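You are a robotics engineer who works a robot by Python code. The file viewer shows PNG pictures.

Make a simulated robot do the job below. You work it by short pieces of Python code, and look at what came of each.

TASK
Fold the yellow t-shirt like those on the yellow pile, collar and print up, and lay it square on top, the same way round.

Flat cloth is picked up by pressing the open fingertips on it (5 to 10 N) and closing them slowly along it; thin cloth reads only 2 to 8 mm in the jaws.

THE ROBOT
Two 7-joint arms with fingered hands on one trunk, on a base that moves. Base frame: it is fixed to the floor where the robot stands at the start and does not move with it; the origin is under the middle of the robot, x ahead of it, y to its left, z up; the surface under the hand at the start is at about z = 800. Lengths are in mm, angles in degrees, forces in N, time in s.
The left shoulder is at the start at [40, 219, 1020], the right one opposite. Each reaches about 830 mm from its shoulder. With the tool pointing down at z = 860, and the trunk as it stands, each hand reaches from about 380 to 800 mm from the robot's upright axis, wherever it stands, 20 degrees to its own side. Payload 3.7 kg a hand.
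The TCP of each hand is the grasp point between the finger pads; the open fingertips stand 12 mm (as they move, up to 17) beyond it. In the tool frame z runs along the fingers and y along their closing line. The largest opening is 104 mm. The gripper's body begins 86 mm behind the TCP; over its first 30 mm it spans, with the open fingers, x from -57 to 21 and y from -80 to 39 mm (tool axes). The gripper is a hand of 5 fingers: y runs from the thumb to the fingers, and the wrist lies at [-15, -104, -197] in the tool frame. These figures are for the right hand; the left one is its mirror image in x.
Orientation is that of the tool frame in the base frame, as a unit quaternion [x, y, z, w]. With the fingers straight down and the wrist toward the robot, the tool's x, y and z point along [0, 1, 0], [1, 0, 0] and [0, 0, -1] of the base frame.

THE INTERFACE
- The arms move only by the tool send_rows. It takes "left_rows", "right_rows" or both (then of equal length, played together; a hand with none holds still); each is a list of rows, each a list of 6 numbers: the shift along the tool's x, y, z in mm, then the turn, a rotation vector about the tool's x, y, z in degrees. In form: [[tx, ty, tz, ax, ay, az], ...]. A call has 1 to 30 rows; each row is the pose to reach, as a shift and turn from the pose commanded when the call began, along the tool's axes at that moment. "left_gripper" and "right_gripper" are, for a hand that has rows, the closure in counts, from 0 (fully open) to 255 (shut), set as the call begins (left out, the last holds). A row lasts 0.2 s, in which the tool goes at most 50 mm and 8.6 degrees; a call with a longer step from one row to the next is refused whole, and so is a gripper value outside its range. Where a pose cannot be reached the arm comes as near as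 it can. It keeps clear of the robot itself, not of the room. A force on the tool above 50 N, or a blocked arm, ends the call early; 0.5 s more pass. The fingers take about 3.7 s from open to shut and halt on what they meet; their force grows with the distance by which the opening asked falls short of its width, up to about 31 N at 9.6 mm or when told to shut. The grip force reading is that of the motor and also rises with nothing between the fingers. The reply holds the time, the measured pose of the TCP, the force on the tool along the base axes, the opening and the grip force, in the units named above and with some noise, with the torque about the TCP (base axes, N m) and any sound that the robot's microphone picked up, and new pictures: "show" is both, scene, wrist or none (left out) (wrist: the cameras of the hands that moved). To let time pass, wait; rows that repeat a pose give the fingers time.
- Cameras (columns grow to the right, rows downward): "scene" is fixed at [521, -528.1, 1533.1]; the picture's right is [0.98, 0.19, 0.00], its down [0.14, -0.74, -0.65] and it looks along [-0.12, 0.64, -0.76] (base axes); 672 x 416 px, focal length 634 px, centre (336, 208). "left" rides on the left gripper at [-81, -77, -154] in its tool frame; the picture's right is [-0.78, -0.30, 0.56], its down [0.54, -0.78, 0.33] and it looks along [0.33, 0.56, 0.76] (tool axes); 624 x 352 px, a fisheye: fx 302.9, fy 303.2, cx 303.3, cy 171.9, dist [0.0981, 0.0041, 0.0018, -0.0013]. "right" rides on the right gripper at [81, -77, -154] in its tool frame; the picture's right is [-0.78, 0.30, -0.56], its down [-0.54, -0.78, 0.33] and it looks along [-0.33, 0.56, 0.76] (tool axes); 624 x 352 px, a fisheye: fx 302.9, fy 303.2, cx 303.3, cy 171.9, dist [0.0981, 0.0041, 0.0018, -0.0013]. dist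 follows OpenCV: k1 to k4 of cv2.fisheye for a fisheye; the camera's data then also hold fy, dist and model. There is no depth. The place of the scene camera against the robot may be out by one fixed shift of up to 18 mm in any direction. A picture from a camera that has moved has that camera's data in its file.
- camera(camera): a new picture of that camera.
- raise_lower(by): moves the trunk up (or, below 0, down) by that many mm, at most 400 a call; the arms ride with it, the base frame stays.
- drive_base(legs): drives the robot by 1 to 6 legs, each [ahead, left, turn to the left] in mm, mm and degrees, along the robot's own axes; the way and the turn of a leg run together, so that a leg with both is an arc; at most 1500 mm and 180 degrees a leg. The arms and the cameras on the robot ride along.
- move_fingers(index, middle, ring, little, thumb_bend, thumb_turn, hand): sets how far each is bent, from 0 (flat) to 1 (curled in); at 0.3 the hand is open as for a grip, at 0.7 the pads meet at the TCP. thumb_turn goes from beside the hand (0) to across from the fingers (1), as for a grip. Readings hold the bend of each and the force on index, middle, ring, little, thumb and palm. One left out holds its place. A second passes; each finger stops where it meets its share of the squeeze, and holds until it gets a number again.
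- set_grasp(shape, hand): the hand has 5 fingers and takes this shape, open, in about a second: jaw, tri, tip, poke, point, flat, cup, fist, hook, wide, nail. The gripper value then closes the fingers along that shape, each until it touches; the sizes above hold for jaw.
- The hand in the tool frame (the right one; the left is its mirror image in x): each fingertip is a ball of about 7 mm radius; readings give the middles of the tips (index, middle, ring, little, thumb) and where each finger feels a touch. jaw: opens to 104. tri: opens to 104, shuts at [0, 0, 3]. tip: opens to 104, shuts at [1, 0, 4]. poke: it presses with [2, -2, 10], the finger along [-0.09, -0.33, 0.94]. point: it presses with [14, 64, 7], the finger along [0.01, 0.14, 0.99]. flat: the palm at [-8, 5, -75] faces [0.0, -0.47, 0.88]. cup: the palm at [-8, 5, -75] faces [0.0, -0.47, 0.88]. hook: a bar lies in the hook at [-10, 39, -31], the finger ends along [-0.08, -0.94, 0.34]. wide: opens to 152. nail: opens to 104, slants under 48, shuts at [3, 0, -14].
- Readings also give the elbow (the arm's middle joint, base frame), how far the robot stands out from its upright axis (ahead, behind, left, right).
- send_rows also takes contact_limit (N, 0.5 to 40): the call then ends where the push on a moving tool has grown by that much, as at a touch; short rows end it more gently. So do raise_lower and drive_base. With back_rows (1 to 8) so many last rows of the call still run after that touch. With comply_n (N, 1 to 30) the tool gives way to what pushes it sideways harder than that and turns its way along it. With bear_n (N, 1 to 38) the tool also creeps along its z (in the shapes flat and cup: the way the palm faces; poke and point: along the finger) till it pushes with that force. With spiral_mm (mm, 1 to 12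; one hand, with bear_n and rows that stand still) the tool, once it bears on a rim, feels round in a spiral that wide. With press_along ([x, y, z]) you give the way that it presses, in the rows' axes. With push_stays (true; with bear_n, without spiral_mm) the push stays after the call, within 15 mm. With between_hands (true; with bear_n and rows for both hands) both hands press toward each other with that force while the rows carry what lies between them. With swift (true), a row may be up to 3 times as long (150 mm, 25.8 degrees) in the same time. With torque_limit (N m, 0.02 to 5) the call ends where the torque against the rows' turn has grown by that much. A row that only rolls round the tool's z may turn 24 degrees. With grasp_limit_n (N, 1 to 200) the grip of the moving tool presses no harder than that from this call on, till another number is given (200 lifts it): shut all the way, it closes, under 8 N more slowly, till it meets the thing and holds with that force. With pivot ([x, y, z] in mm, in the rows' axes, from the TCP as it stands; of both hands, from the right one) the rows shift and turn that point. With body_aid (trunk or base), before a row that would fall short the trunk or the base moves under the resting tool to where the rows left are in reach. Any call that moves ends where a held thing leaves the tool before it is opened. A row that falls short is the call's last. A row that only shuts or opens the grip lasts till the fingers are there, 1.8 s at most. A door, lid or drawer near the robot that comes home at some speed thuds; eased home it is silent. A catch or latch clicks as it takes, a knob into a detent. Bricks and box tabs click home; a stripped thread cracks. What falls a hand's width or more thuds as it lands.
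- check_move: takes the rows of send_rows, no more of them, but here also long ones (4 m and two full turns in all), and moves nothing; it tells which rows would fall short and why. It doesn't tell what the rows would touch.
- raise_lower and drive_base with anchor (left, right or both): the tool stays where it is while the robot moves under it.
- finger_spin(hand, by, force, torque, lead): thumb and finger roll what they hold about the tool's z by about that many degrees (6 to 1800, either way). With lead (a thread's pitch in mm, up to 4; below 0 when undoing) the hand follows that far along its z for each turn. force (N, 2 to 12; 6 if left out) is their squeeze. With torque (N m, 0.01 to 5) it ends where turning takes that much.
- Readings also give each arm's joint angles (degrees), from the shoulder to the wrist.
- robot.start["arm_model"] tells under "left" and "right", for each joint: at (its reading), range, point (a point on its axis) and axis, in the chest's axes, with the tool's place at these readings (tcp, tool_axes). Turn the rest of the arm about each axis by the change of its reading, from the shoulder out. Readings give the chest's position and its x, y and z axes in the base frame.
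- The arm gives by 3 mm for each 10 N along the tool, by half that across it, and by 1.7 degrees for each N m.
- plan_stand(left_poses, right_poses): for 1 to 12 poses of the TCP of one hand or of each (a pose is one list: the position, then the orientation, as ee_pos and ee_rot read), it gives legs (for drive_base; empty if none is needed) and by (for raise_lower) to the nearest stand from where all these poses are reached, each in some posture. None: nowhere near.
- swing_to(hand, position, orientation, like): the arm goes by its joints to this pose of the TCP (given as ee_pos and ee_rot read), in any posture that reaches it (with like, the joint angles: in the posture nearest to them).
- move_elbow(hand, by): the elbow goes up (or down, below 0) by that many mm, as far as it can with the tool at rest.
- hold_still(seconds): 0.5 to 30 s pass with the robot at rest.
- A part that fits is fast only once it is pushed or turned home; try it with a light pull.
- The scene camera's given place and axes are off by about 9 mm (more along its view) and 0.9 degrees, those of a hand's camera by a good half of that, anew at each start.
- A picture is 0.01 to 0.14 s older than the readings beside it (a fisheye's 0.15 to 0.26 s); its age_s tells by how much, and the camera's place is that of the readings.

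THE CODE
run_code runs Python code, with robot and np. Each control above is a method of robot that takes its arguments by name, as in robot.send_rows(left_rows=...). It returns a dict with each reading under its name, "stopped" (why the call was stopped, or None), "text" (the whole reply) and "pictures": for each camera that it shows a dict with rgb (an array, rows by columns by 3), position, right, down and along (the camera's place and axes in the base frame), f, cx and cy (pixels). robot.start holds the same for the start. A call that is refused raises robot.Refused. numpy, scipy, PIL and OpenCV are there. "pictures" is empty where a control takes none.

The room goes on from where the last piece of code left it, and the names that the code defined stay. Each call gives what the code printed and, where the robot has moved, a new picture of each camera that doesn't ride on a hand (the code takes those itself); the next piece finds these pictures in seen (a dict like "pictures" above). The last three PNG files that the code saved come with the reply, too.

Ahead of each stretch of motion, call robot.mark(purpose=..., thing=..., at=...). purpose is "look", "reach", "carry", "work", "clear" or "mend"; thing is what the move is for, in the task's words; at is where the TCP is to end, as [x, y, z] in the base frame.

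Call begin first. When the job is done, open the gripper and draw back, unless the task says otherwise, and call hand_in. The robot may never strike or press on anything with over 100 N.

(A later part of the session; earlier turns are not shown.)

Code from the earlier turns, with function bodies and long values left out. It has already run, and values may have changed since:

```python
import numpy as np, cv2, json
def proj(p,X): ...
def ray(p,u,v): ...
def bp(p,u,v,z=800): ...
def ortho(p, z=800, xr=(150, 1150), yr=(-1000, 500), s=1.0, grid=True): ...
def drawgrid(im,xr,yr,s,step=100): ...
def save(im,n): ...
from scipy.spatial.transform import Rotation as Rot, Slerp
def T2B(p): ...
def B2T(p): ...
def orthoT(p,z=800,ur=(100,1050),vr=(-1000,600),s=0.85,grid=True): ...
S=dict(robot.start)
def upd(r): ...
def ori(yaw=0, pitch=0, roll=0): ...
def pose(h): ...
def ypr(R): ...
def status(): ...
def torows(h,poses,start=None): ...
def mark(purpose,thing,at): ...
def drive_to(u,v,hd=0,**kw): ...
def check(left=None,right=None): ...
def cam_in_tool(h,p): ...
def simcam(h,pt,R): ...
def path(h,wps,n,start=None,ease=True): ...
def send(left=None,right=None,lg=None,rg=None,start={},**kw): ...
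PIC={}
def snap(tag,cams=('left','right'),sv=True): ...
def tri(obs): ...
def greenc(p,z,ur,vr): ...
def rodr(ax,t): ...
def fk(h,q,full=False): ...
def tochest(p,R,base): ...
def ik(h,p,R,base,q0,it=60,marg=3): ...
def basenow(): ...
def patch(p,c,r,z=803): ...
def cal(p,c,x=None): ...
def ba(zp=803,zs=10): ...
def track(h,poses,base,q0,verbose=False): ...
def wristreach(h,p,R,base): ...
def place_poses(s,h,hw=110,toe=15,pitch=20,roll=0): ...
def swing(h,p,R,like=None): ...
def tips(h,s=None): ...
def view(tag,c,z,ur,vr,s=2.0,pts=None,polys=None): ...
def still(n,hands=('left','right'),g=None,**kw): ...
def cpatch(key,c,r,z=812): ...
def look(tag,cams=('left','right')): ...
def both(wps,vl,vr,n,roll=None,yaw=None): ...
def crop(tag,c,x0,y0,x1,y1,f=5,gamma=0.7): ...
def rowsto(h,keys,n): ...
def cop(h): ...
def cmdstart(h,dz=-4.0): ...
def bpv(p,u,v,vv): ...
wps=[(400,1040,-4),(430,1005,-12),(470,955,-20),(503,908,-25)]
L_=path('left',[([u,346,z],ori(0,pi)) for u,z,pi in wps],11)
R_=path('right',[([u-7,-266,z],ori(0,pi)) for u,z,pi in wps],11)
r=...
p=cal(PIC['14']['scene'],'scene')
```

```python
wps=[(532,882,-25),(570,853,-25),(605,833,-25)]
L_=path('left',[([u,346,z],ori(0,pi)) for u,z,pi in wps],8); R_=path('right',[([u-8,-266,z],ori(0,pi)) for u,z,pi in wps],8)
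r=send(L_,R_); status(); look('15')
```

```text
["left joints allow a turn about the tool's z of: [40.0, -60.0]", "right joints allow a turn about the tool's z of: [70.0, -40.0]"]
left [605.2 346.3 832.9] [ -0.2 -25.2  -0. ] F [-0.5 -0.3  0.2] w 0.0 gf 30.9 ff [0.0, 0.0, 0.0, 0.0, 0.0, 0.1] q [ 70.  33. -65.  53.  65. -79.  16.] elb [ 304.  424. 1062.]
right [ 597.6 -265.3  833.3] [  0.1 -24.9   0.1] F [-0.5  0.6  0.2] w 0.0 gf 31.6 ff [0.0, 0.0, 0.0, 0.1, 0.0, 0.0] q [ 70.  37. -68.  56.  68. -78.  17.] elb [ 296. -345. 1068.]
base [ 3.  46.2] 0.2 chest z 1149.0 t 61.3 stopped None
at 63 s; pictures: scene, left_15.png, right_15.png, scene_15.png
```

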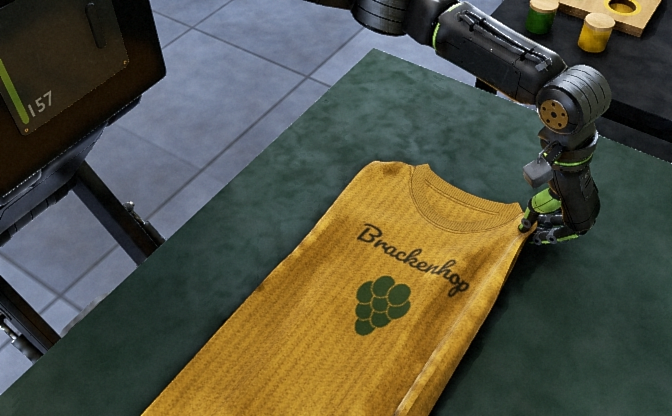

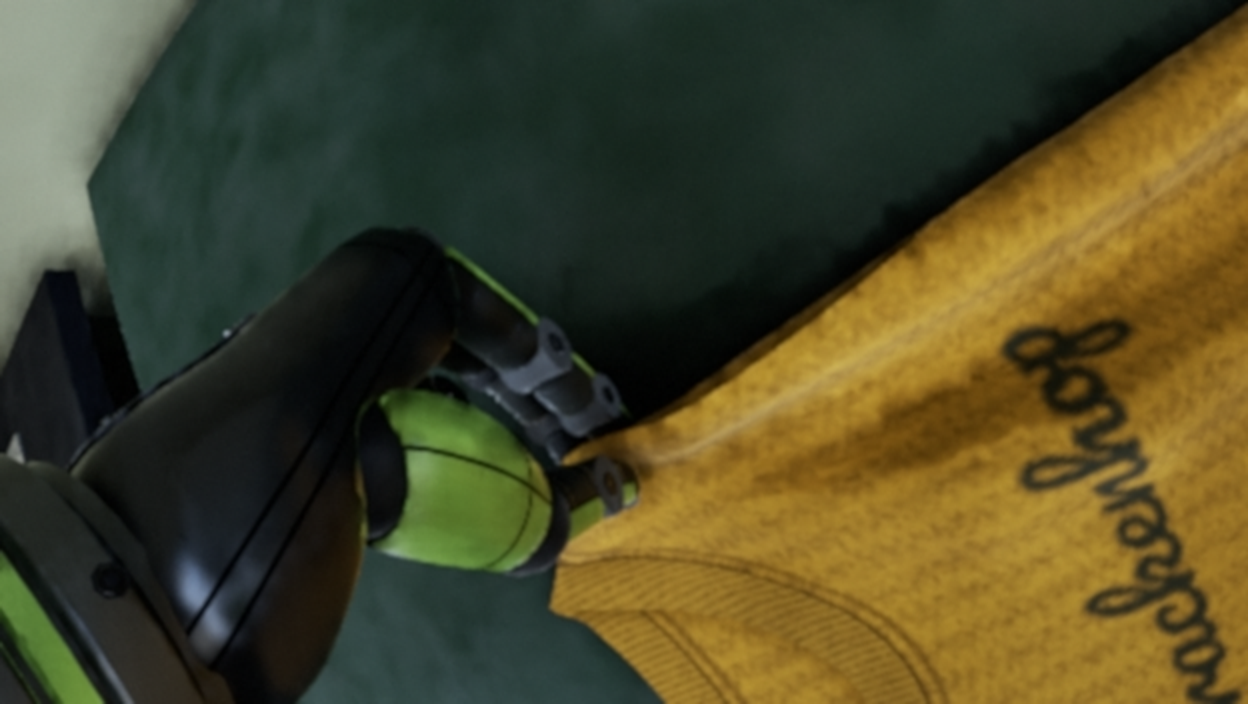

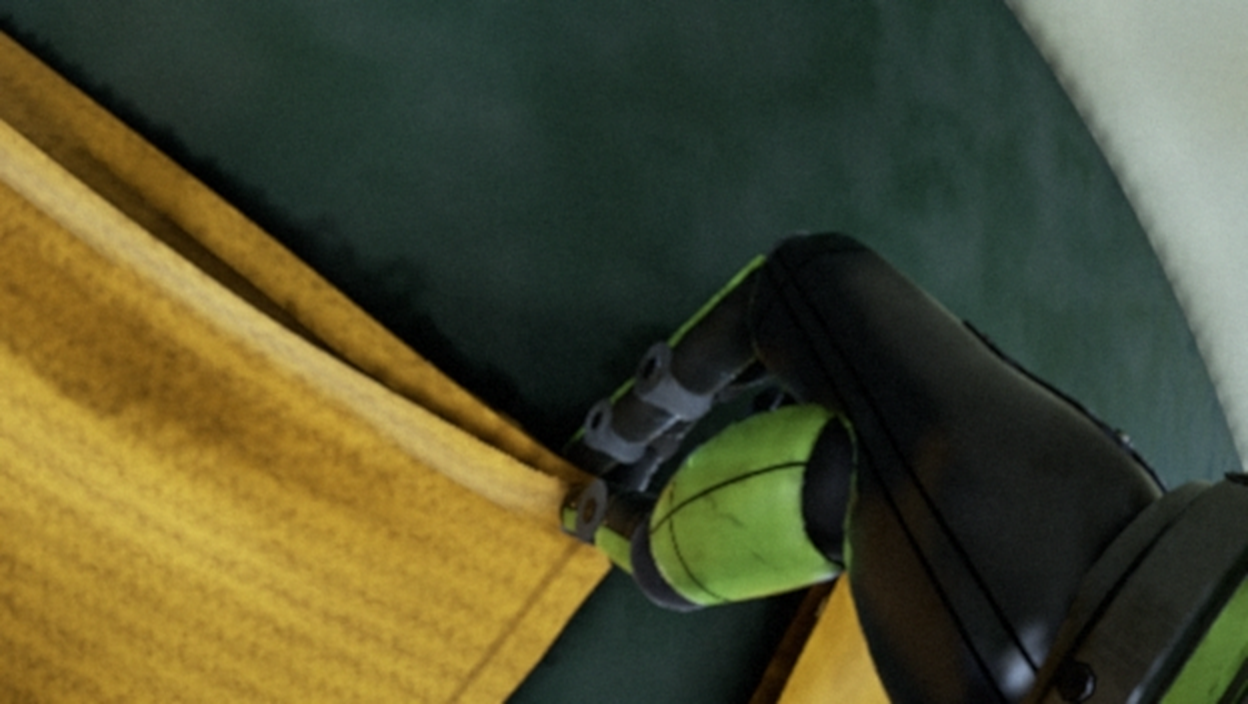

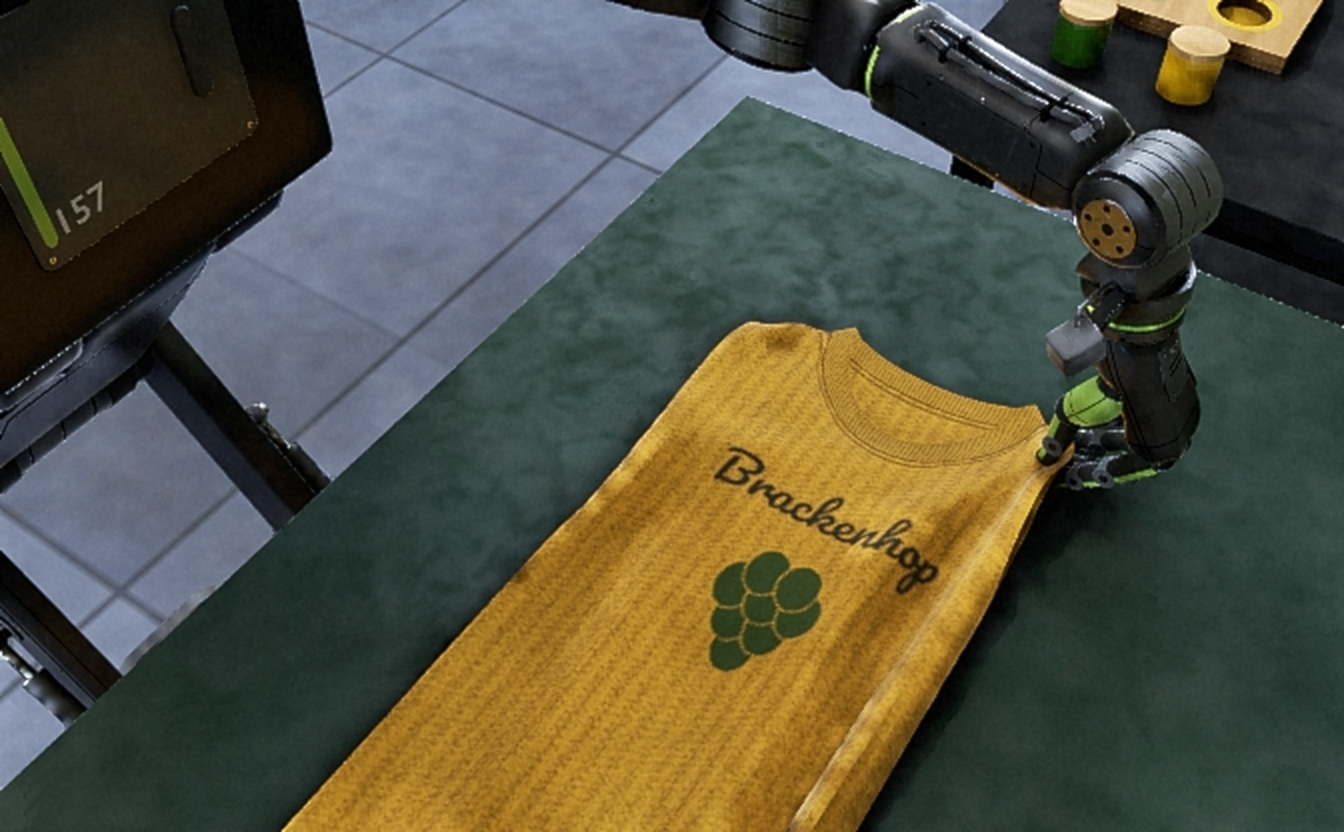

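```python
import time
status()
save(view('15','scene',816,(280,700),(-200,450),1.9),'cmp.png')
L_=rowsto('left',[(3,[605,346,834],ori(0,-25)),(6,[605,351,842],ori(0,-24)),(11,[598,390,895],ori(0,-10))],11)
R_=rowsto('right',[(3,[597,-266,834],ori(0,-25)),(6,[597,-271,842],ori(0,-24)),(11,[590,-308,895],ori(0,-10))],11)
r=check(L_,R_)
```

```text
left [605.2 346.3 832.9] [ -0.2 -25.2  -0. ] F [-0.5 -0.3  0.2] w 0.0 gf 30.9 ff [0.0, 0.0, 0.0, 0.0, 0.0, 0.1] q [ 70.  33. -65.  53.  65. -79.  16.] elb [ 304.  424. 1062.]
right [ 597.6 -265.3  833.3] [  0.1 -24.9   0.1] F [-0.5  0.6  0.2] w 0.0 gf 31.6 ff [0.0, 0.0, 0.0, 0.1, 0.0, 0.0] q [ 70.  37. -68.  56.  68. -78.  17.] elb [ 296. -345. 1068.]
base [ 3.  46.2] 0.2 chest z 1149.0 t 61.3 stopped None
every row is in reach
left fingertips at the last pose, as now bent (base frame): [[704.0, 116.0, 889.0], [710.0, 131.0, 889.0], [713.0, 148.0, 893.0], [723.0, 161.0, 906.0], [695.0, 126.0, 893.0]]
right fingertips at the last pose, as now bent (base frame): [[424.0, -511.0, 890.0], [420.0, -524.0, 890.0], [410.0, -541.0, 895.0], [408.0, -556.0, 906.0], [409.0, -510.0, 894.0]]
at 65 s; pictures: scene, cmp.png
```

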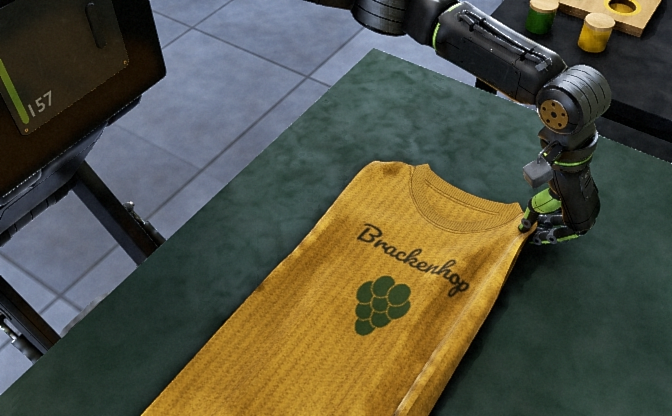

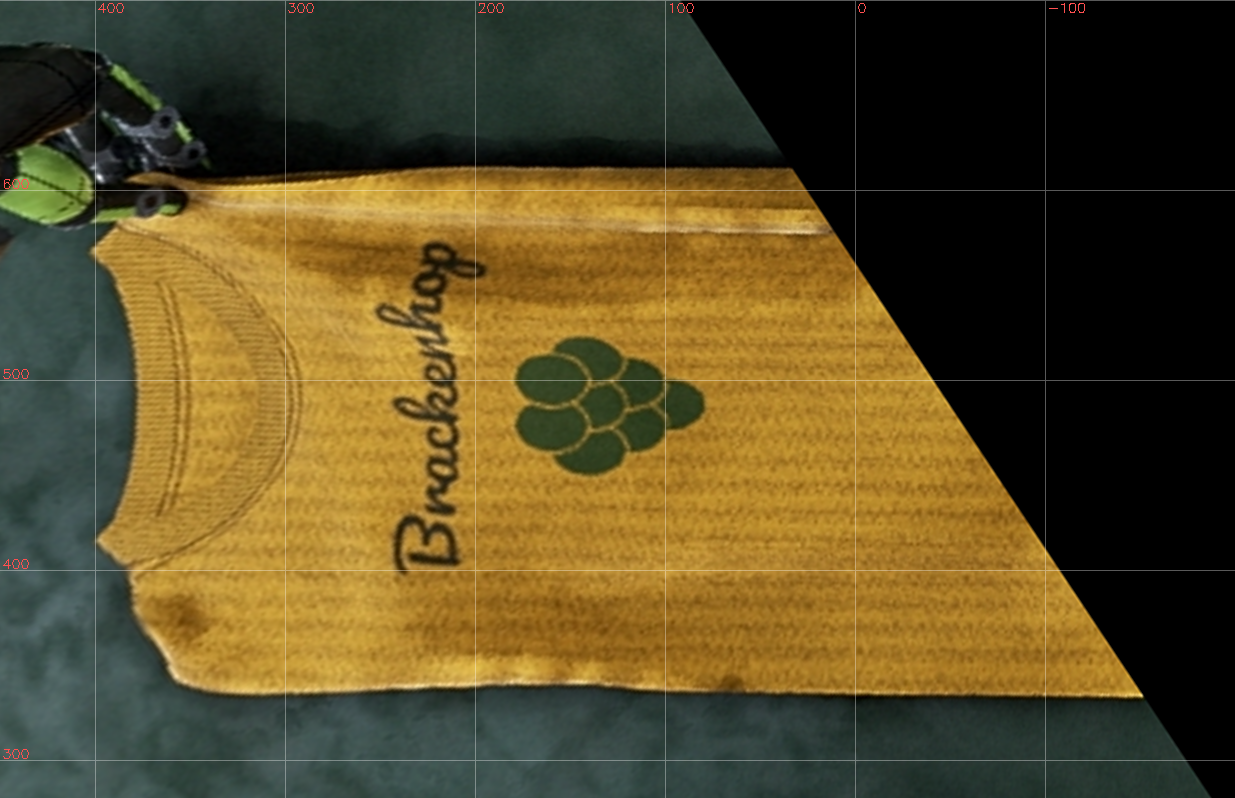

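```python
mark('clear','yellow t-shirt',[598,390,895])
L_=rowsto('left',[(3,[605,346,834],ori(0,-25)),(6,[605,351,842],ori(0,-24)),(11,[598,390,895],ori(0,-10))],11)
R_=rowsto('right',[(3,[597,-266,834],ori(0,-25)),(6,[597,-271,842],ori(0,-24)),(11,[590,-308,895],ori(0,-10))],11)
r=send(L_,R_,lg=120,rg=120); status(); look('16')
```

```text
["left joints allow a turn about the tool's z of: [60.0, -100.0]", "right joints allow a turn about the tool's z of: [110.0, -70.0]"]
left [597.3 389.6 894.3] [ -0.1 -10.1  -0.1] F [-0.1 -0.   0. ] w 54.9 gf 0.1 ff [0.0, 0.1, 0.0, 0.0, 0.0, 0.0] q [ 68.  50. -62.  76.  63. -72.  23.] elb [ 249.  497. 1078.]
right [ 589.7 -308.3  895.2] [ -0.1 -10.2  -0. ] F [0.  0.  0.2] w 54.9 gf 0.0 ff [0.0, 0.0, 0.1, 0.0, 0.0, 0.0] q [ 68.  52. -63.  78.  65. -71.  22.] elb [ 241. -412. 1082.]
base [ 3.  46.2] 0.2 chest z 1149.5 t 68.9 stopped None
at 69 s; pictures: scene, left_16.png, right_16.png, scene_16.png
```

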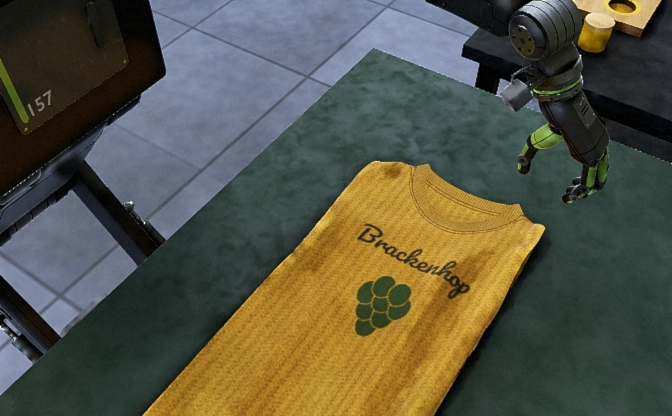

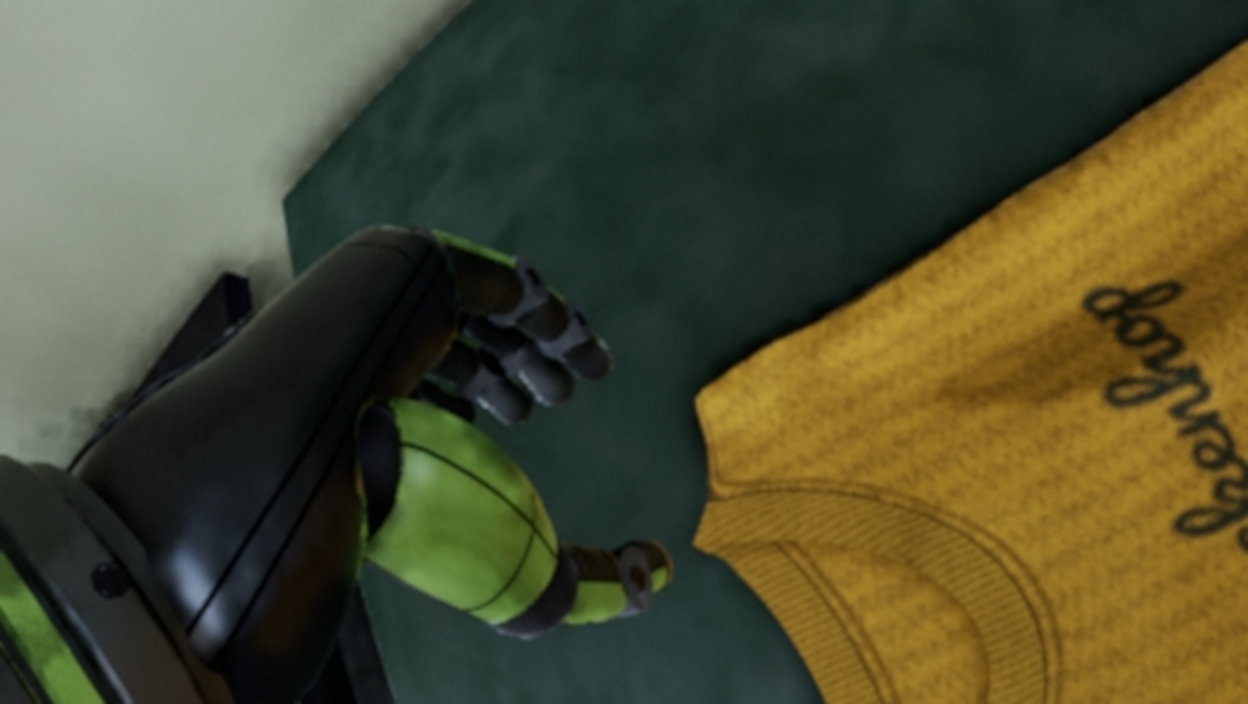

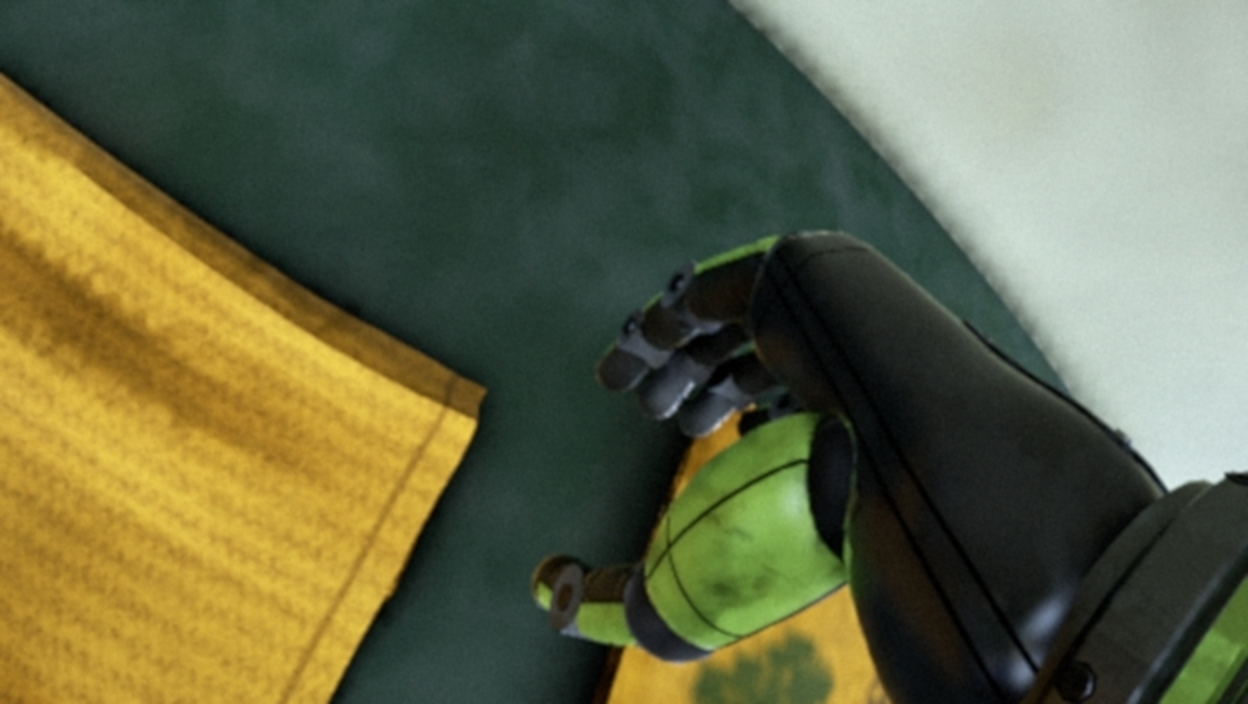

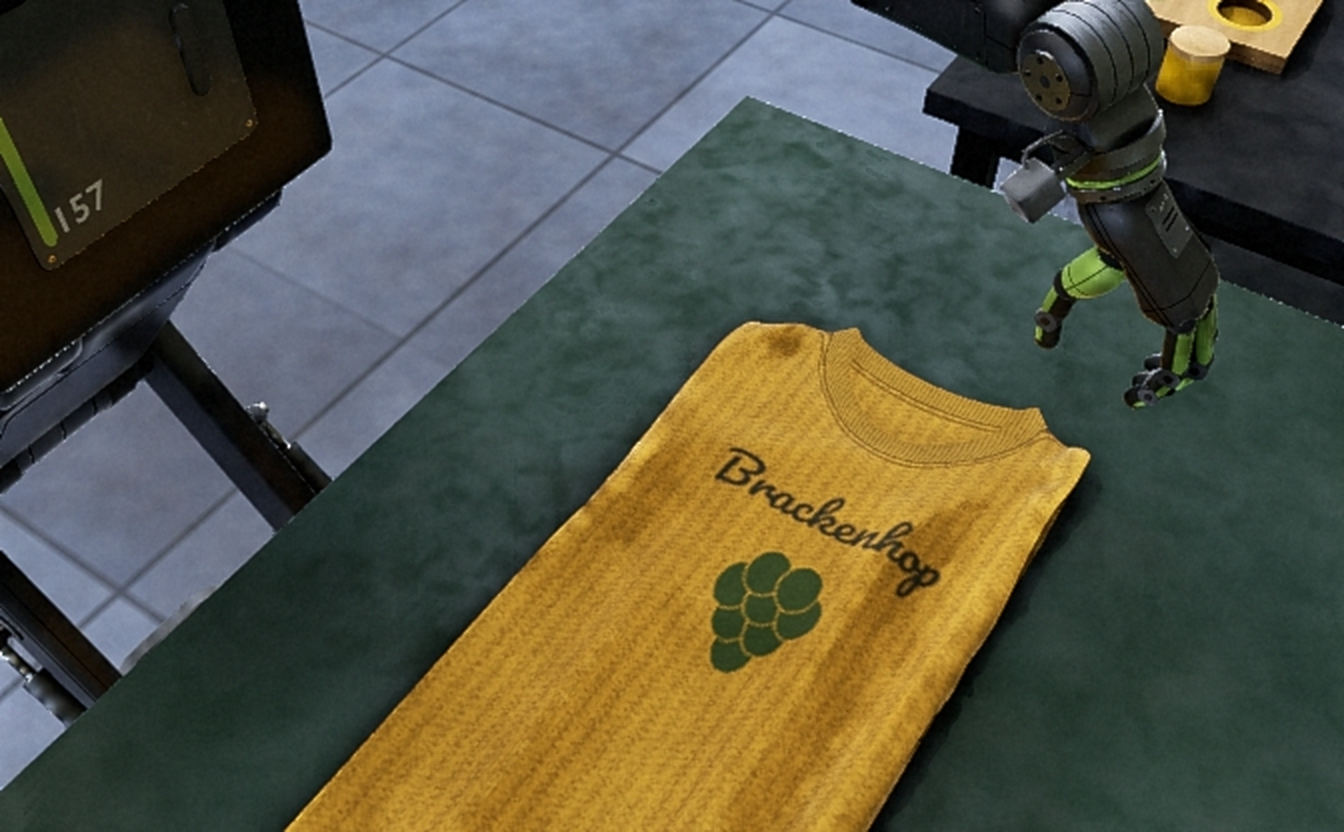

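```python
save(np.hstack([view('16','scene',816,(280,700),(-160,450),1.6),view('16','right',814,(280,700),(-340,-100),1.6)]),'cmp.png')
pb=cal(PIC['2']['right'],'right')
tb0=lambda z:cv2.GaussianBlur(orthoT(pb,z,(470,620),(-510,-380),2,False).astype(np.float32)[...,0],(0,0),3)
for tag in('1','7'):
  pa=cal(PIC[tag]['right'],'right')
  for z in (830,835,840,845,850):
    ta=cv2.GaussianBlur(orthoT(pa,z,(495,595),(-480,-405),2,False).astype(np.float32)[...,0],(0,0),3)
    m=cv2.matchTemplate(tb0(z),ta,cv2.TM_CCOEFF_NORMED); _,sc,_,loc=cv2.minMaxLoc(m)
    print(tag,z,25-np.array([loc[1],loc[0]])/2,round(sc,3))
save(np.hstack([view('2','right',840,(350,750),(-780,-330),1.5),view('13','right',840,(350,750),(-780,-330),1.5)]),'pile.png')
```

```text
1 830 [1.  1.5] 0.996
1 835 [ 2.5 -1. ] 0.995
1 840 [ 4. -3.] 0.995
1 845 [ 5.5 -5.5] 0.995
1 850 [ 7. -8.] 0.995
7 830 [-25. -30.] 0.638
7 835 [-25. -30.] 0.632
7 840 [-25. -30.] 0.612
7 845 [-25. -30.] 0.563
7 850 [-25. -30.] 0.473
at 69 s; pictures: cmp.png, pile.png
```

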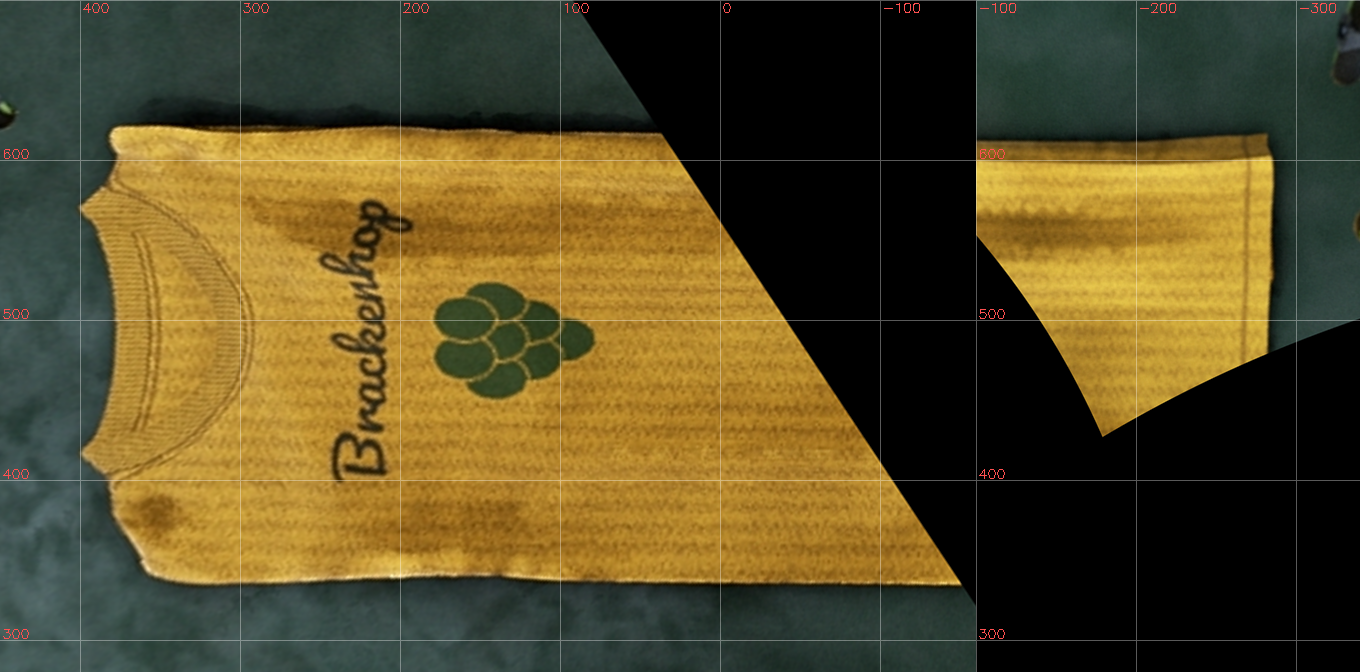

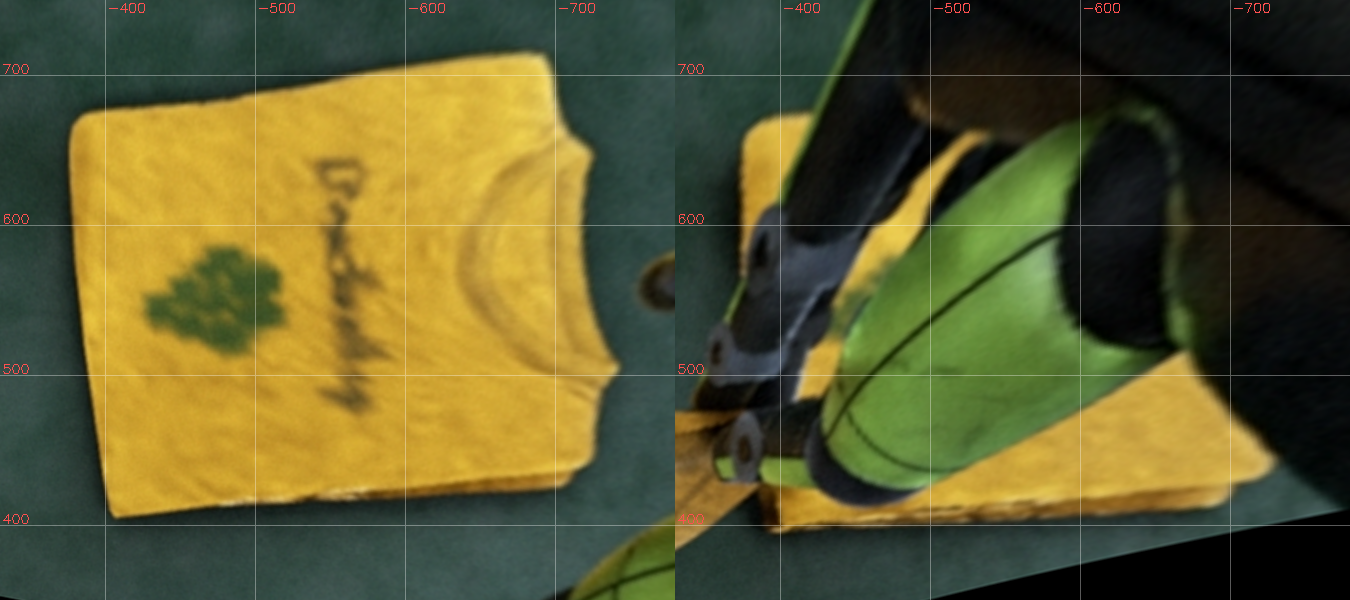

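```python
save(np.hstack([crop('16','scene',0,60,220,416,3,0.5),crop('3','scene',0,60,220,416,3,0.5)]),'cmp.png')
p=cal(PIC['16']['scene'],'scene')
for w in(60,90,120,150):
    print(w,'L',[np.round(bpv(p,*q,46+w)[[0,2]]).tolist() for q in[(80,172),(150,252)]],'R',[np.round(bpv(p,*q,46-w)[[0,2]]).tolist() for q in[(2,296),(48,348)]])
p=cal(PIC['3']['scene'],'scene')
for w in(100,130,160): print('chest corners',w,np.round(bpv(p,182,145,46+w)),np.round(bpv(p,39,264,46-w)))
```

```text
60 L [[-79.0, 763.0], [43.0, 630.0]] R [[-458.0, 213.0], [-382.0, 30.0]]
90 L [[-138.0, 703.0], [-7.0, 560.0]] R [[-328.0, 363.0], [-262.0, 200.0]]
120 L [[-198.0, 643.0], [-57.0, 490.0]] R [[-199.0, 512.0], [-141.0, 370.0]]
150 L [[-257.0, 583.0], [-107.0, 420.0]] R [[-70.0, 662.0], [-20.0, 540.0]]
chest corners 100 [149. 146. 915.] [  5. -54. 749.]
chest corners 130 [112. 176. 871.] [ 95. -84. 854.]
chest corners 160 [ 74. 206. 827.] [ 186. -114.  958.]
at 69 s; pictures: cmp.png
```

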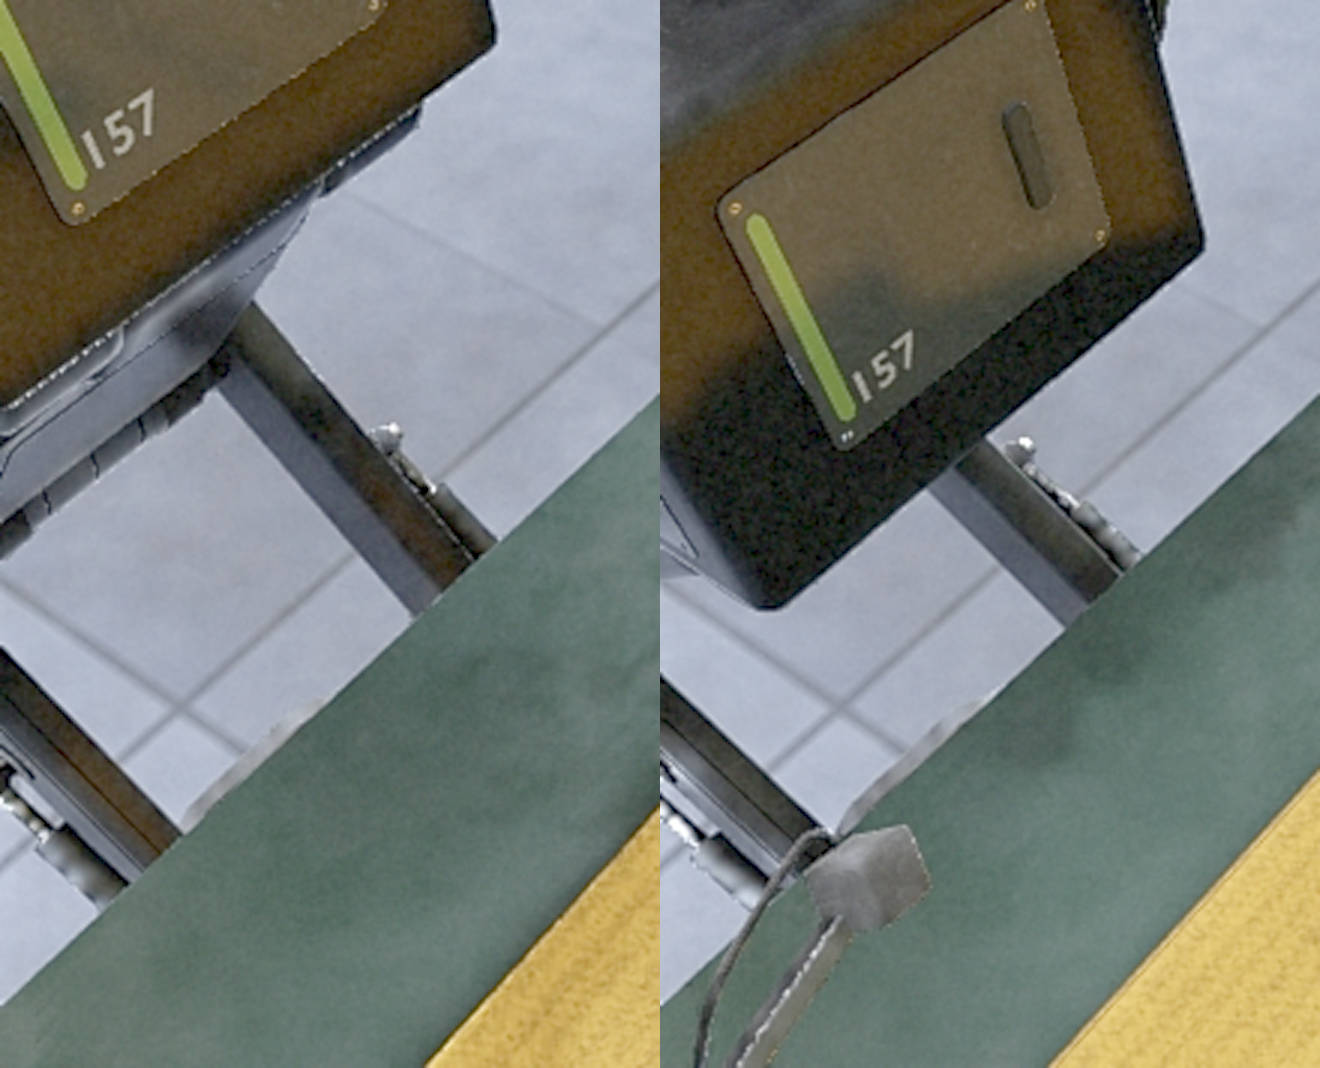

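```python
HW=112; CU=477; VH=46
def pair(c,yaw,hw=HW,toe=8,pitch=0,roll=(0,0)):
    """poses of left and right hand; c middle, yaw = way the pair faces"""
    n=np.array([-np.sin(np.radians(yaw)),np.cos(np.radians(yaw)),0]); c=np.asarray(c,float)
    return (c+n*hw,ori(yaw-toe,pitch,roll[0])),(c-n*hw,ori(yaw+toe,pitch,roll[1]))
def rel(pz,base):
    """a pose planned for another stand, as the same pose against the robot as it stands now"""
    p,R=pz; b0=basenow(); Rb=Rot.from_euler('z',b0[2]-base[2],degrees=True)
    return Rb.apply(np.asarray(p,float)-[base[0],base[1],base[3]])+[b0[0],b0[1],b0[3]],Rb*R
def chk(seq,quiet=False):
    L_=[rel(s[0][0],s[1]) for s in seq]; R_=[rel(s[0][1],s[1]) for s in seq]
    r=robot.check_move(left_rows=torows('left',L_),right_rows=torows('right',R_))
    t='\n'.join(l for l in r['text'].split('\n') if 'fingertips' not in l)
    if not quiet: print(t)
    return t
def mytrack(seq,n=8):
    for i,h in enumerate(('left','right')):
        q=S[h+'_joint angles']; st=pose(h); b=basenow()
        for k,s in enumerate(seq):
            tg=rel(s[0][i],s[1]); q,w,out=track(h,path(h,[tg],n,st,ease=False),b,q); st=tg
            print(h,k+1,np.round(q).astype(int),round(w),'elb',np.round(out[-1][2][3]).astype(int),'wr',np.round(out[-1][2][5]).astype(int))
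B0=basenow(); B1=(B0[0],B0[1],B0[2],1230)
seq=[((([420,150,920],ori(45)),([580,-100,920],ori(55))),B0),
     (pair([CU,VH,880],90),B0),(pair([CU,VH,820],90),B0),(pair([CU,VH,900],90),B1),(pair([CU,VH,1050],90,pitch=10),B1),(pair([CU,VH,1170],90,pitch=20),B1),
     (pair([CU,VH,1215],45,pitch=25),B1),(pair([CU+20,VH,1215],0,pitch=25),B1)]
chk(seq); mytrack(seq)
```

```text
left hand would fall short: row 3, 4, 6, 7 (row 3: the arm would meet the robot's body; short by 36.0 mm and 0.0 degrees; another posture of the arm reaches the last pose; with body_aid the robot looks for a place from which the rows are in reach)
left 1 [  91   24  -97  119   63 -111  136] 0 elb [337 331   2] wr [332  39 -32]
left 2 [ 121  -20 -133   95  122  -77  169] 18 elb [296  98 141] wr [ 336 -101  -70]
left 3 [ 110  -20 -136   89  116  -77  169] 15 elb [320  99  87] wr [ 348  -99 -128]
left 4 [ 110  -20 -136   89  116  -77  169] 15 elb [320  99  86] wr [ 348  -99 -128]
left 5 [ 127  -20 -125   91  124  -97  167] 13 elb [279  97 169] wr [ 327 -135   -4]
left 6 [ 140  -20 -120   85  129 -112  156] 7 elb [233  96 219] wr [ 320 -155   94]
left 7 [ 152    4 -116  121   95  -94  134] 0 elb [197 227 276] wr [242 -17 120]
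left 8 [ 145   38 -128  126   57  -54   95] 0 elb [197 402 208] wr [319 150 120]
right 1 [ 69  38 -62  81  83 -66 -19] 0 elb [ 285 -400  -84] wr [ 528 -242  -32]
right 2 [ 75   5 -64  37  96 -80 -72] 0 elb [ 348 -228  -74] wr [ 614 -104  -72]
right 3 [ 71   1 -64  29  96 -76 -80] 0 elb [ 342 -208  -95] wr [ 614 -104 -132]
right 4 [ 71   1 -64  28  96 -76 -80] 0 elb [ 342 -207  -95] wr [ 614 -104 -133]
right 5 [ 79   9 -57  41 103 -84 -69] 0 elb [ 351 -249  -50] wr [ 618 -136   -4]
right 6 [ 88   8 -50  36 110 -90 -66] 0 elb [ 355 -249    0] wr [ 622 -164   90]
right 7 [ 79  42 -52  97  86 -59  -1] 0 elb [ 285 -416  -32] wr [ 456 -232  120]
right 8 [ 87  42 -60 127  46 -92  65] 0 elb [ 286 -418   -1] wr [ 318 -153  120]
at 69 s; pictures: scene
```

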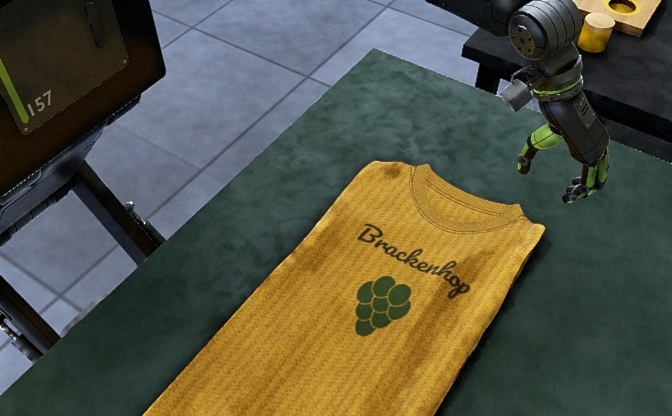

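```python
def pickseq(BA,tz2=1230):
    BB=(*BA[:3],tz2)
    return [(pair([CU,VH-40,930],70,hw=170),BA),(pair([CU,VH,880],90),BA),(pair([CU,VH,820],90),BA),(pair([CU,VH,900],90),BB),(pair([CU,VH,1050],90,pitch=10),BB),(pair([CU,VH,1170],90,pitch=20),BB)]
for BA in[(0,-60,10,1149),(0,-100,15,1149),(0,-140,20,1149),(20,-160,20,1149),(0,-180,30,1149),(20,-200,30,1149),(20,-240,35,1149)]:
    print(BA,chk(pickseq(BA),True)[:260])
mytrack(pickseq((0,-180,30,1149)))
```

```text
(0, -60, 10, 1149) every row is in reach
(0, -100, 15, 1149) every row is in reach
(0, -140, 20, 1149) every row is in reach
(20, -160, 20, 1149) every row is in reach
(0, -180, 30, 1149) every row is in reach
(20, -200, 30, 1149) every row is in reach
(20, -240, 35, 1149) every row is in reach
left 1 [  90   18  -95  121   61 -111  131] 0 elb [347 299   1] wr [299  10 -22]
left 2 [  86    5  -99   99   64 -112  144] 0 elb [356 230 -25] wr [352 -60 -72]
left 3 [  80    4 -105   95   58 -107  145] 0 elb [352 224 -57] wr [ 352  -60 -132]
left 4 [  80    4 -105   95   58 -107  145] 0 elb [351 224 -58] wr [ 352  -60 -133]
left 5 [ 106   -1 -106  100   80 -112  148] 0 elb [344 194  85] wr [332 -86  -4]
left 6 [ 129   -7 -109   96   94 -112  140] 0 elb [287 166 192] wr [ 314 -108   90]
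right 1 [ 71  39 -60  70  84 -67 -24] 0 elb [ 287 -402  -73] wr [ 556 -295  -22]
right 2 [ 71  21 -62  54  88 -68 -45] 0 elb [ 327 -317  -90] wr [ 596 -201  -72]
right 3 [ 66  19 -62  48  88 -63 -51] 0 elb [ 322 -304 -115] wr [ 597 -201 -132]
right 4 [ 66  19 -62  48  88 -63 -51] 0 elb [ 322 -304 -115] wr [ 597 -201 -132]
right 5 [ 73  26 -55  61  94 -69 -43] 0 elb [ 322 -344  -71] wr [ 584 -232   -4]
right 6 [ 80  28 -49  62 100 -73 -40] 0 elb [ 325 -353  -34] wr [ 574 -258   90]
at 69 s; pictures: scene
```

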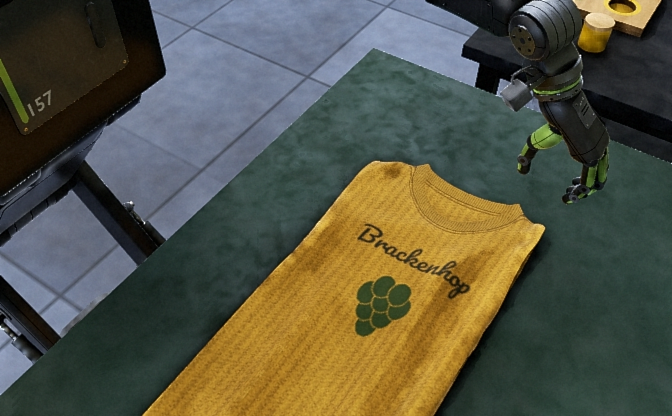

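```python
PA=np.radians(6.6); PD=np.array([np.sin(PA),-np.cos(PA),0]); PN=np.array([np.cos(PA),np.sin(PA),0]); PF=np.array([540,-388,835.]); PY=-83.4
def pp_(s,h,pitch,roll,toe=8): return pair(PF+PD*s+[0,0,h],PY,toe=toe,pitch=pitch,roll=roll)
res=[]
for u0 in(20,50):
 for hd in(-30,-40,-50):
  for v in range(-560,-359,20):
    b=(u0,v,hd,1230); m=[]
    for s,hh,pi,ro in[(390,365,35,(20,10)),(200,185,30,(10,10)),(15,35,30,(5,12))]:
        L_,R_=pp_(s,hh,pi,ro); m+=[wristreach('left',*L_,b)[0],wristreach('right',*R_,b)[0]]
    res.append((round(max(m)),u0,v,hd,np.round(m).tolist()))
res.sort()
for x_ in res[:10]: print(x_)
for hd in(-30,-40): print([x_ for x_ in res if x_[3]==hd][:3])
```

```text
(555, 50, -360, -40, [555.0, 445.0, 477.0, 444.0, 496.0, 551.0])
(563, 50, -380, -40, [543.0, 443.0, 471.0, 450.0, 497.0, 563.0])
(563, 50, -360, -50, [518.0, 480.0, 446.0, 469.0, 478.0, 563.0])
(569, 50, -400, -30, [569.0, 407.0, 499.0, 431.0, 521.0, 561.0])
(573, 50, -380, -50, [506.0, 477.0, 440.0, 474.0, 481.0, 573.0])
(574, 50, -420, -30, [557.0, 407.0, 493.0, 440.0, 522.0, 574.0])
(574, 50, -400, -40, [531.0, 442.0, 465.0, 457.0, 499.0, 574.0])
(578, 20, -360, -40, [578.0, 475.0, 505.0, 473.0, 522.0, 573.0])
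(581, 50, -380, -30, [581.0, 407.0, 505.0, 424.0, 520.0, 549.0])
(584, 20, -380, -40, [566.0, 473.0, 499.0, 478.0, 523.0, 584.0])
[(569, 50, -400, -30, [569.0, 407.0, 499.0, 431.0, 521.0, 561.0]), (574, 50, -420, -30, [557.0, 407.0, 493.0, 440.0, 522.0, 574.0]), (581, 50, -380, -30, [581.0, 407.0, 505.0, 424.0, 520.0, 549.0])]
[(555, 50, -360, -40, [555.0, 445.0, 477.0, 444.0, 496.0, 551.0]), (563, 50, -380, -40, [543.0, 443.0, 471.0, 450.0, 497.0, 563.0]), (574, 50, -400, -40, [531.0, 442.0, 465.0, 457.0, 499.0, 574.0])]
at 69 s; pictures: none, as the robot has not moved
```

```python
def chain(BA,BP,ro0=(12,5),ro1=(0,5),pi=(30,30,30),toe=8):
    seq=pickseq(BA); BB=(*BA[:3],1230)
    a=[rel(x_,BB) for x_ in pair([CU,VH,1215],90)]; 
    top=pp_(390,380,pi[0],ro0,toe); t_=[rel(x_,BP) for x_ in top]
    b0=basenow()
    ca=(a[0][0]+a[1][0])/2; ct=(t_[0][0]+t_[1][0])/2
    ya=90-BA[2]+b0[2]; yt=PY-BP[2]+b0[2]
    for f in(0.25,0.5,0.75):
        seq.append((pair(ca+(ct-ca)*f,ya+(yt-ya)*f,pitch=20+(pi[0]-20)*f,roll=(ro0[0]*f,ro0[1]*f),toe=toe),b0))
    seq.append((top,BP))
    for s,hh,f in[(300,275,.25),(200,175,.5),(100,90,.75),(15,35,1)]:
        seq.append((pp_(s,hh,np.interp(f,[0,.5,1],pi),tuple(np.array(ro0)+(np.array(ro1)-ro0)*f),toe),BP))
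    return seq
BA=(10,-170,28,1149)
for BP in[(50,-380,-40,1230),(50,-400,-40,1230),(50,-380,-45,1230),(50,-420,-35,1230),(30,-380,-42,1230),(60,-380,-50,1230)]:
    print(BP,chk(chain(BA,BP),True)[:420])
mytrack(chain(BA,(50,-380,-45,1230)))
```

```text
(50, -380, -40, 1230) right hand would fall short: row 13, 14 (row 13: joint 2, 6 at its end (1 is at the shoulder); short by 114.0 mm and 0.0 degrees; no clear posture reaches the last pose from here; it does with the base 0.0 mm ahead and 200.0 to the left; with body_aid the robot looks for a place from which the rows are in reach)
(50, -400, -40, 1230) right hand would fall short: row 12, 13, 14 (row 12: joint 2, 6 at its end (1 is at the shoulder); short by 8.0 mm and 0.0 degrees; no clear posture reaches the last pose from here; it does with the base 0.0 mm ahead and 200.0 to the left; with body_aid the robot looks for a place from which the rows are in reach)
(50, -380, -45, 1230) right hand would fall short: row 12, 13, 14 (row 12: joint 2, 6 at its end (1 is at the shoulder); short by 8.0 mm and 0.0 degrees; no clear posture reaches the last pose from here; it does with the base 0.0 mm ahead and 200.0 to the left; with body_aid the robot looks for a place from which the rows are in reach)
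(50, -420, -35, 1230) right hand would fall short: row 12, 13, 14 (row 12: joint 2, 6 at its end (1 is at the shoulder); short by 7.0 mm and 0.0 degrees; no clear posture reaches the last pose from here; it does with the base -141.0 mm ahead and 141.0 to the left and the trunk moved by -150.0; with body_aid the robot looks for a place from which the rows are in reach)
(30, -380, -42, 1230) right hand would fall short: row 13, 14 (row 13: joint 2, 6 at its end (1 is at the shoulder); short by 128.0 mm and 0.0 degrees; no clear posture reaches the last pose from here; it does with the base 0.0 mm ahead and 200.0 to the left; with body_aid the robot looks for a place from which the rows are in reach)
(60, -380, -50, 1230) right hand would fall short: row 12, 13, 14 (row 12: joint 2, 6 at its end (1 is at the shoulder); short by 33.0 mm and 0.0 degrees; no clear posture reaches the last pose from here; it does with the base 0.0 mm ahead and 200.0 to the left; with body_aid the robot looks for a place from which the rows are in reach)
left 1 [  93   18  -97  124   64 -112  137] 0 elb [346 302  12] wr [285  17 -22]
left 2 [  87    6 -101  103   67 -112  149] 0 elb [356 236 -17] wr [340 -51 -72]
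left 3 [  82    5 -106   99   61 -107  150] 0 elb [353 230 -50] wr [ 340  -52 -132]
left 4 [  82    5 -107   99   61 -107  150] 0 elb [353 230 -51] wr [ 340  -52 -133]
left 5 [ 108   -1 -107  103   83 -112  152] 0 elb [342 198  92] wr [321 -78  -4]
left 6 [ 131   -6 -110   99   97 -112  143] 0 elb [281 170 200] wr [ 304 -101   90]
left 7 [ 136   15 -113  111   76  -96  115] 0 elb [262 285 218] wr [328  14 128]
left 8 [ 133   33 -120  111   57  -70   89] 0 elb [247 379 181] wr [384 127 120]
left 9 [ 127   41 -123   94   61  -33   56] 0 elb [246 415 143] wr [470 228 112]
left 10 [103  36 -96  57 124 -33 -39] 0 elb [300 391  60] wr [577 305 103]
left 11 [ 93  55 -94  79 125 -25 -45] 0 elb [238 468   8] wr [513 368  -1]
left 12 [ 70  69 -82  87 142 -25 -71] 0 elb [164 509 -43] wr [ 443  438 -101]
left 13 [ 35  76 -58  85 161 -33 -99] 0 elb [102 523 -72] wr [ 372  507 -186]
left 14 [   1   73  -27   77  161  -47 -107] 0 elb [  59  521 -101] wr [ 313  567 -241]
right 1 [ 71  38 -60  72  84 -67 -23] 0 elb [ 289 -399  -74] wr [ 552 -280  -22]
right 2 [ 70  21 -62  57  88 -68 -44] 0 elb [ 327 -314  -92] wr [ 589 -184  -72]
right 3 [ 65  19 -63  51  88 -63 -50] 0 elb [ 322 -303 -117] wr [ 590 -184 -132]
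right 4 [ 65  19 -63  51  88 -63 -50] 0 elb [ 322 -302 -118] wr [ 590 -184 -132]
right 5 [ 73  26 -56  64  94 -69 -42] 0 elb [ 323 -341  -74] wr [ 579 -215   -4]
right 6 [ 80  27 -49  64 100 -72 -39] 0 elb [ 326 -349  -36] wr [ 569 -242   90]
right 7 [ 83  34 -54  82  81 -61  -1] 0 elb [ 311 -382  -19] wr [ 508 -221  127]
right 8 [ 84  34 -60  98  50 -68  41] 0 elb [ 312 -380  -15] wr [ 448 -157  119]
right 9 [ 88  21 -67 101  29 -92  70] 0 elb [ 342 -315   -2] wr [410 -53 111]
right 10 [  97    1  -79   83   25 -112   91] 0 elb [ 354 -204   41] wr [409  78 102]
right 11 [ 102   -8 -102   89   44 -112  121] 0 elb [ 344 -152   61] wr [338 134  -3]
right 12 [  94  -20 -111   89   46 -112  136] 18 elb [330 -92  15] wr [267 173 -93]
right 13 [  28  -20  -85   85  -44 -112   92] 61 elb [ 176  -91 -256] wr [ 174  196 -196]
right 14 [  23  -20  -95   82  -42 -112  104] 77 elb [ 149  -91 -269] wr [ 108  198 -240]
at 69 s; pictures: scene
```

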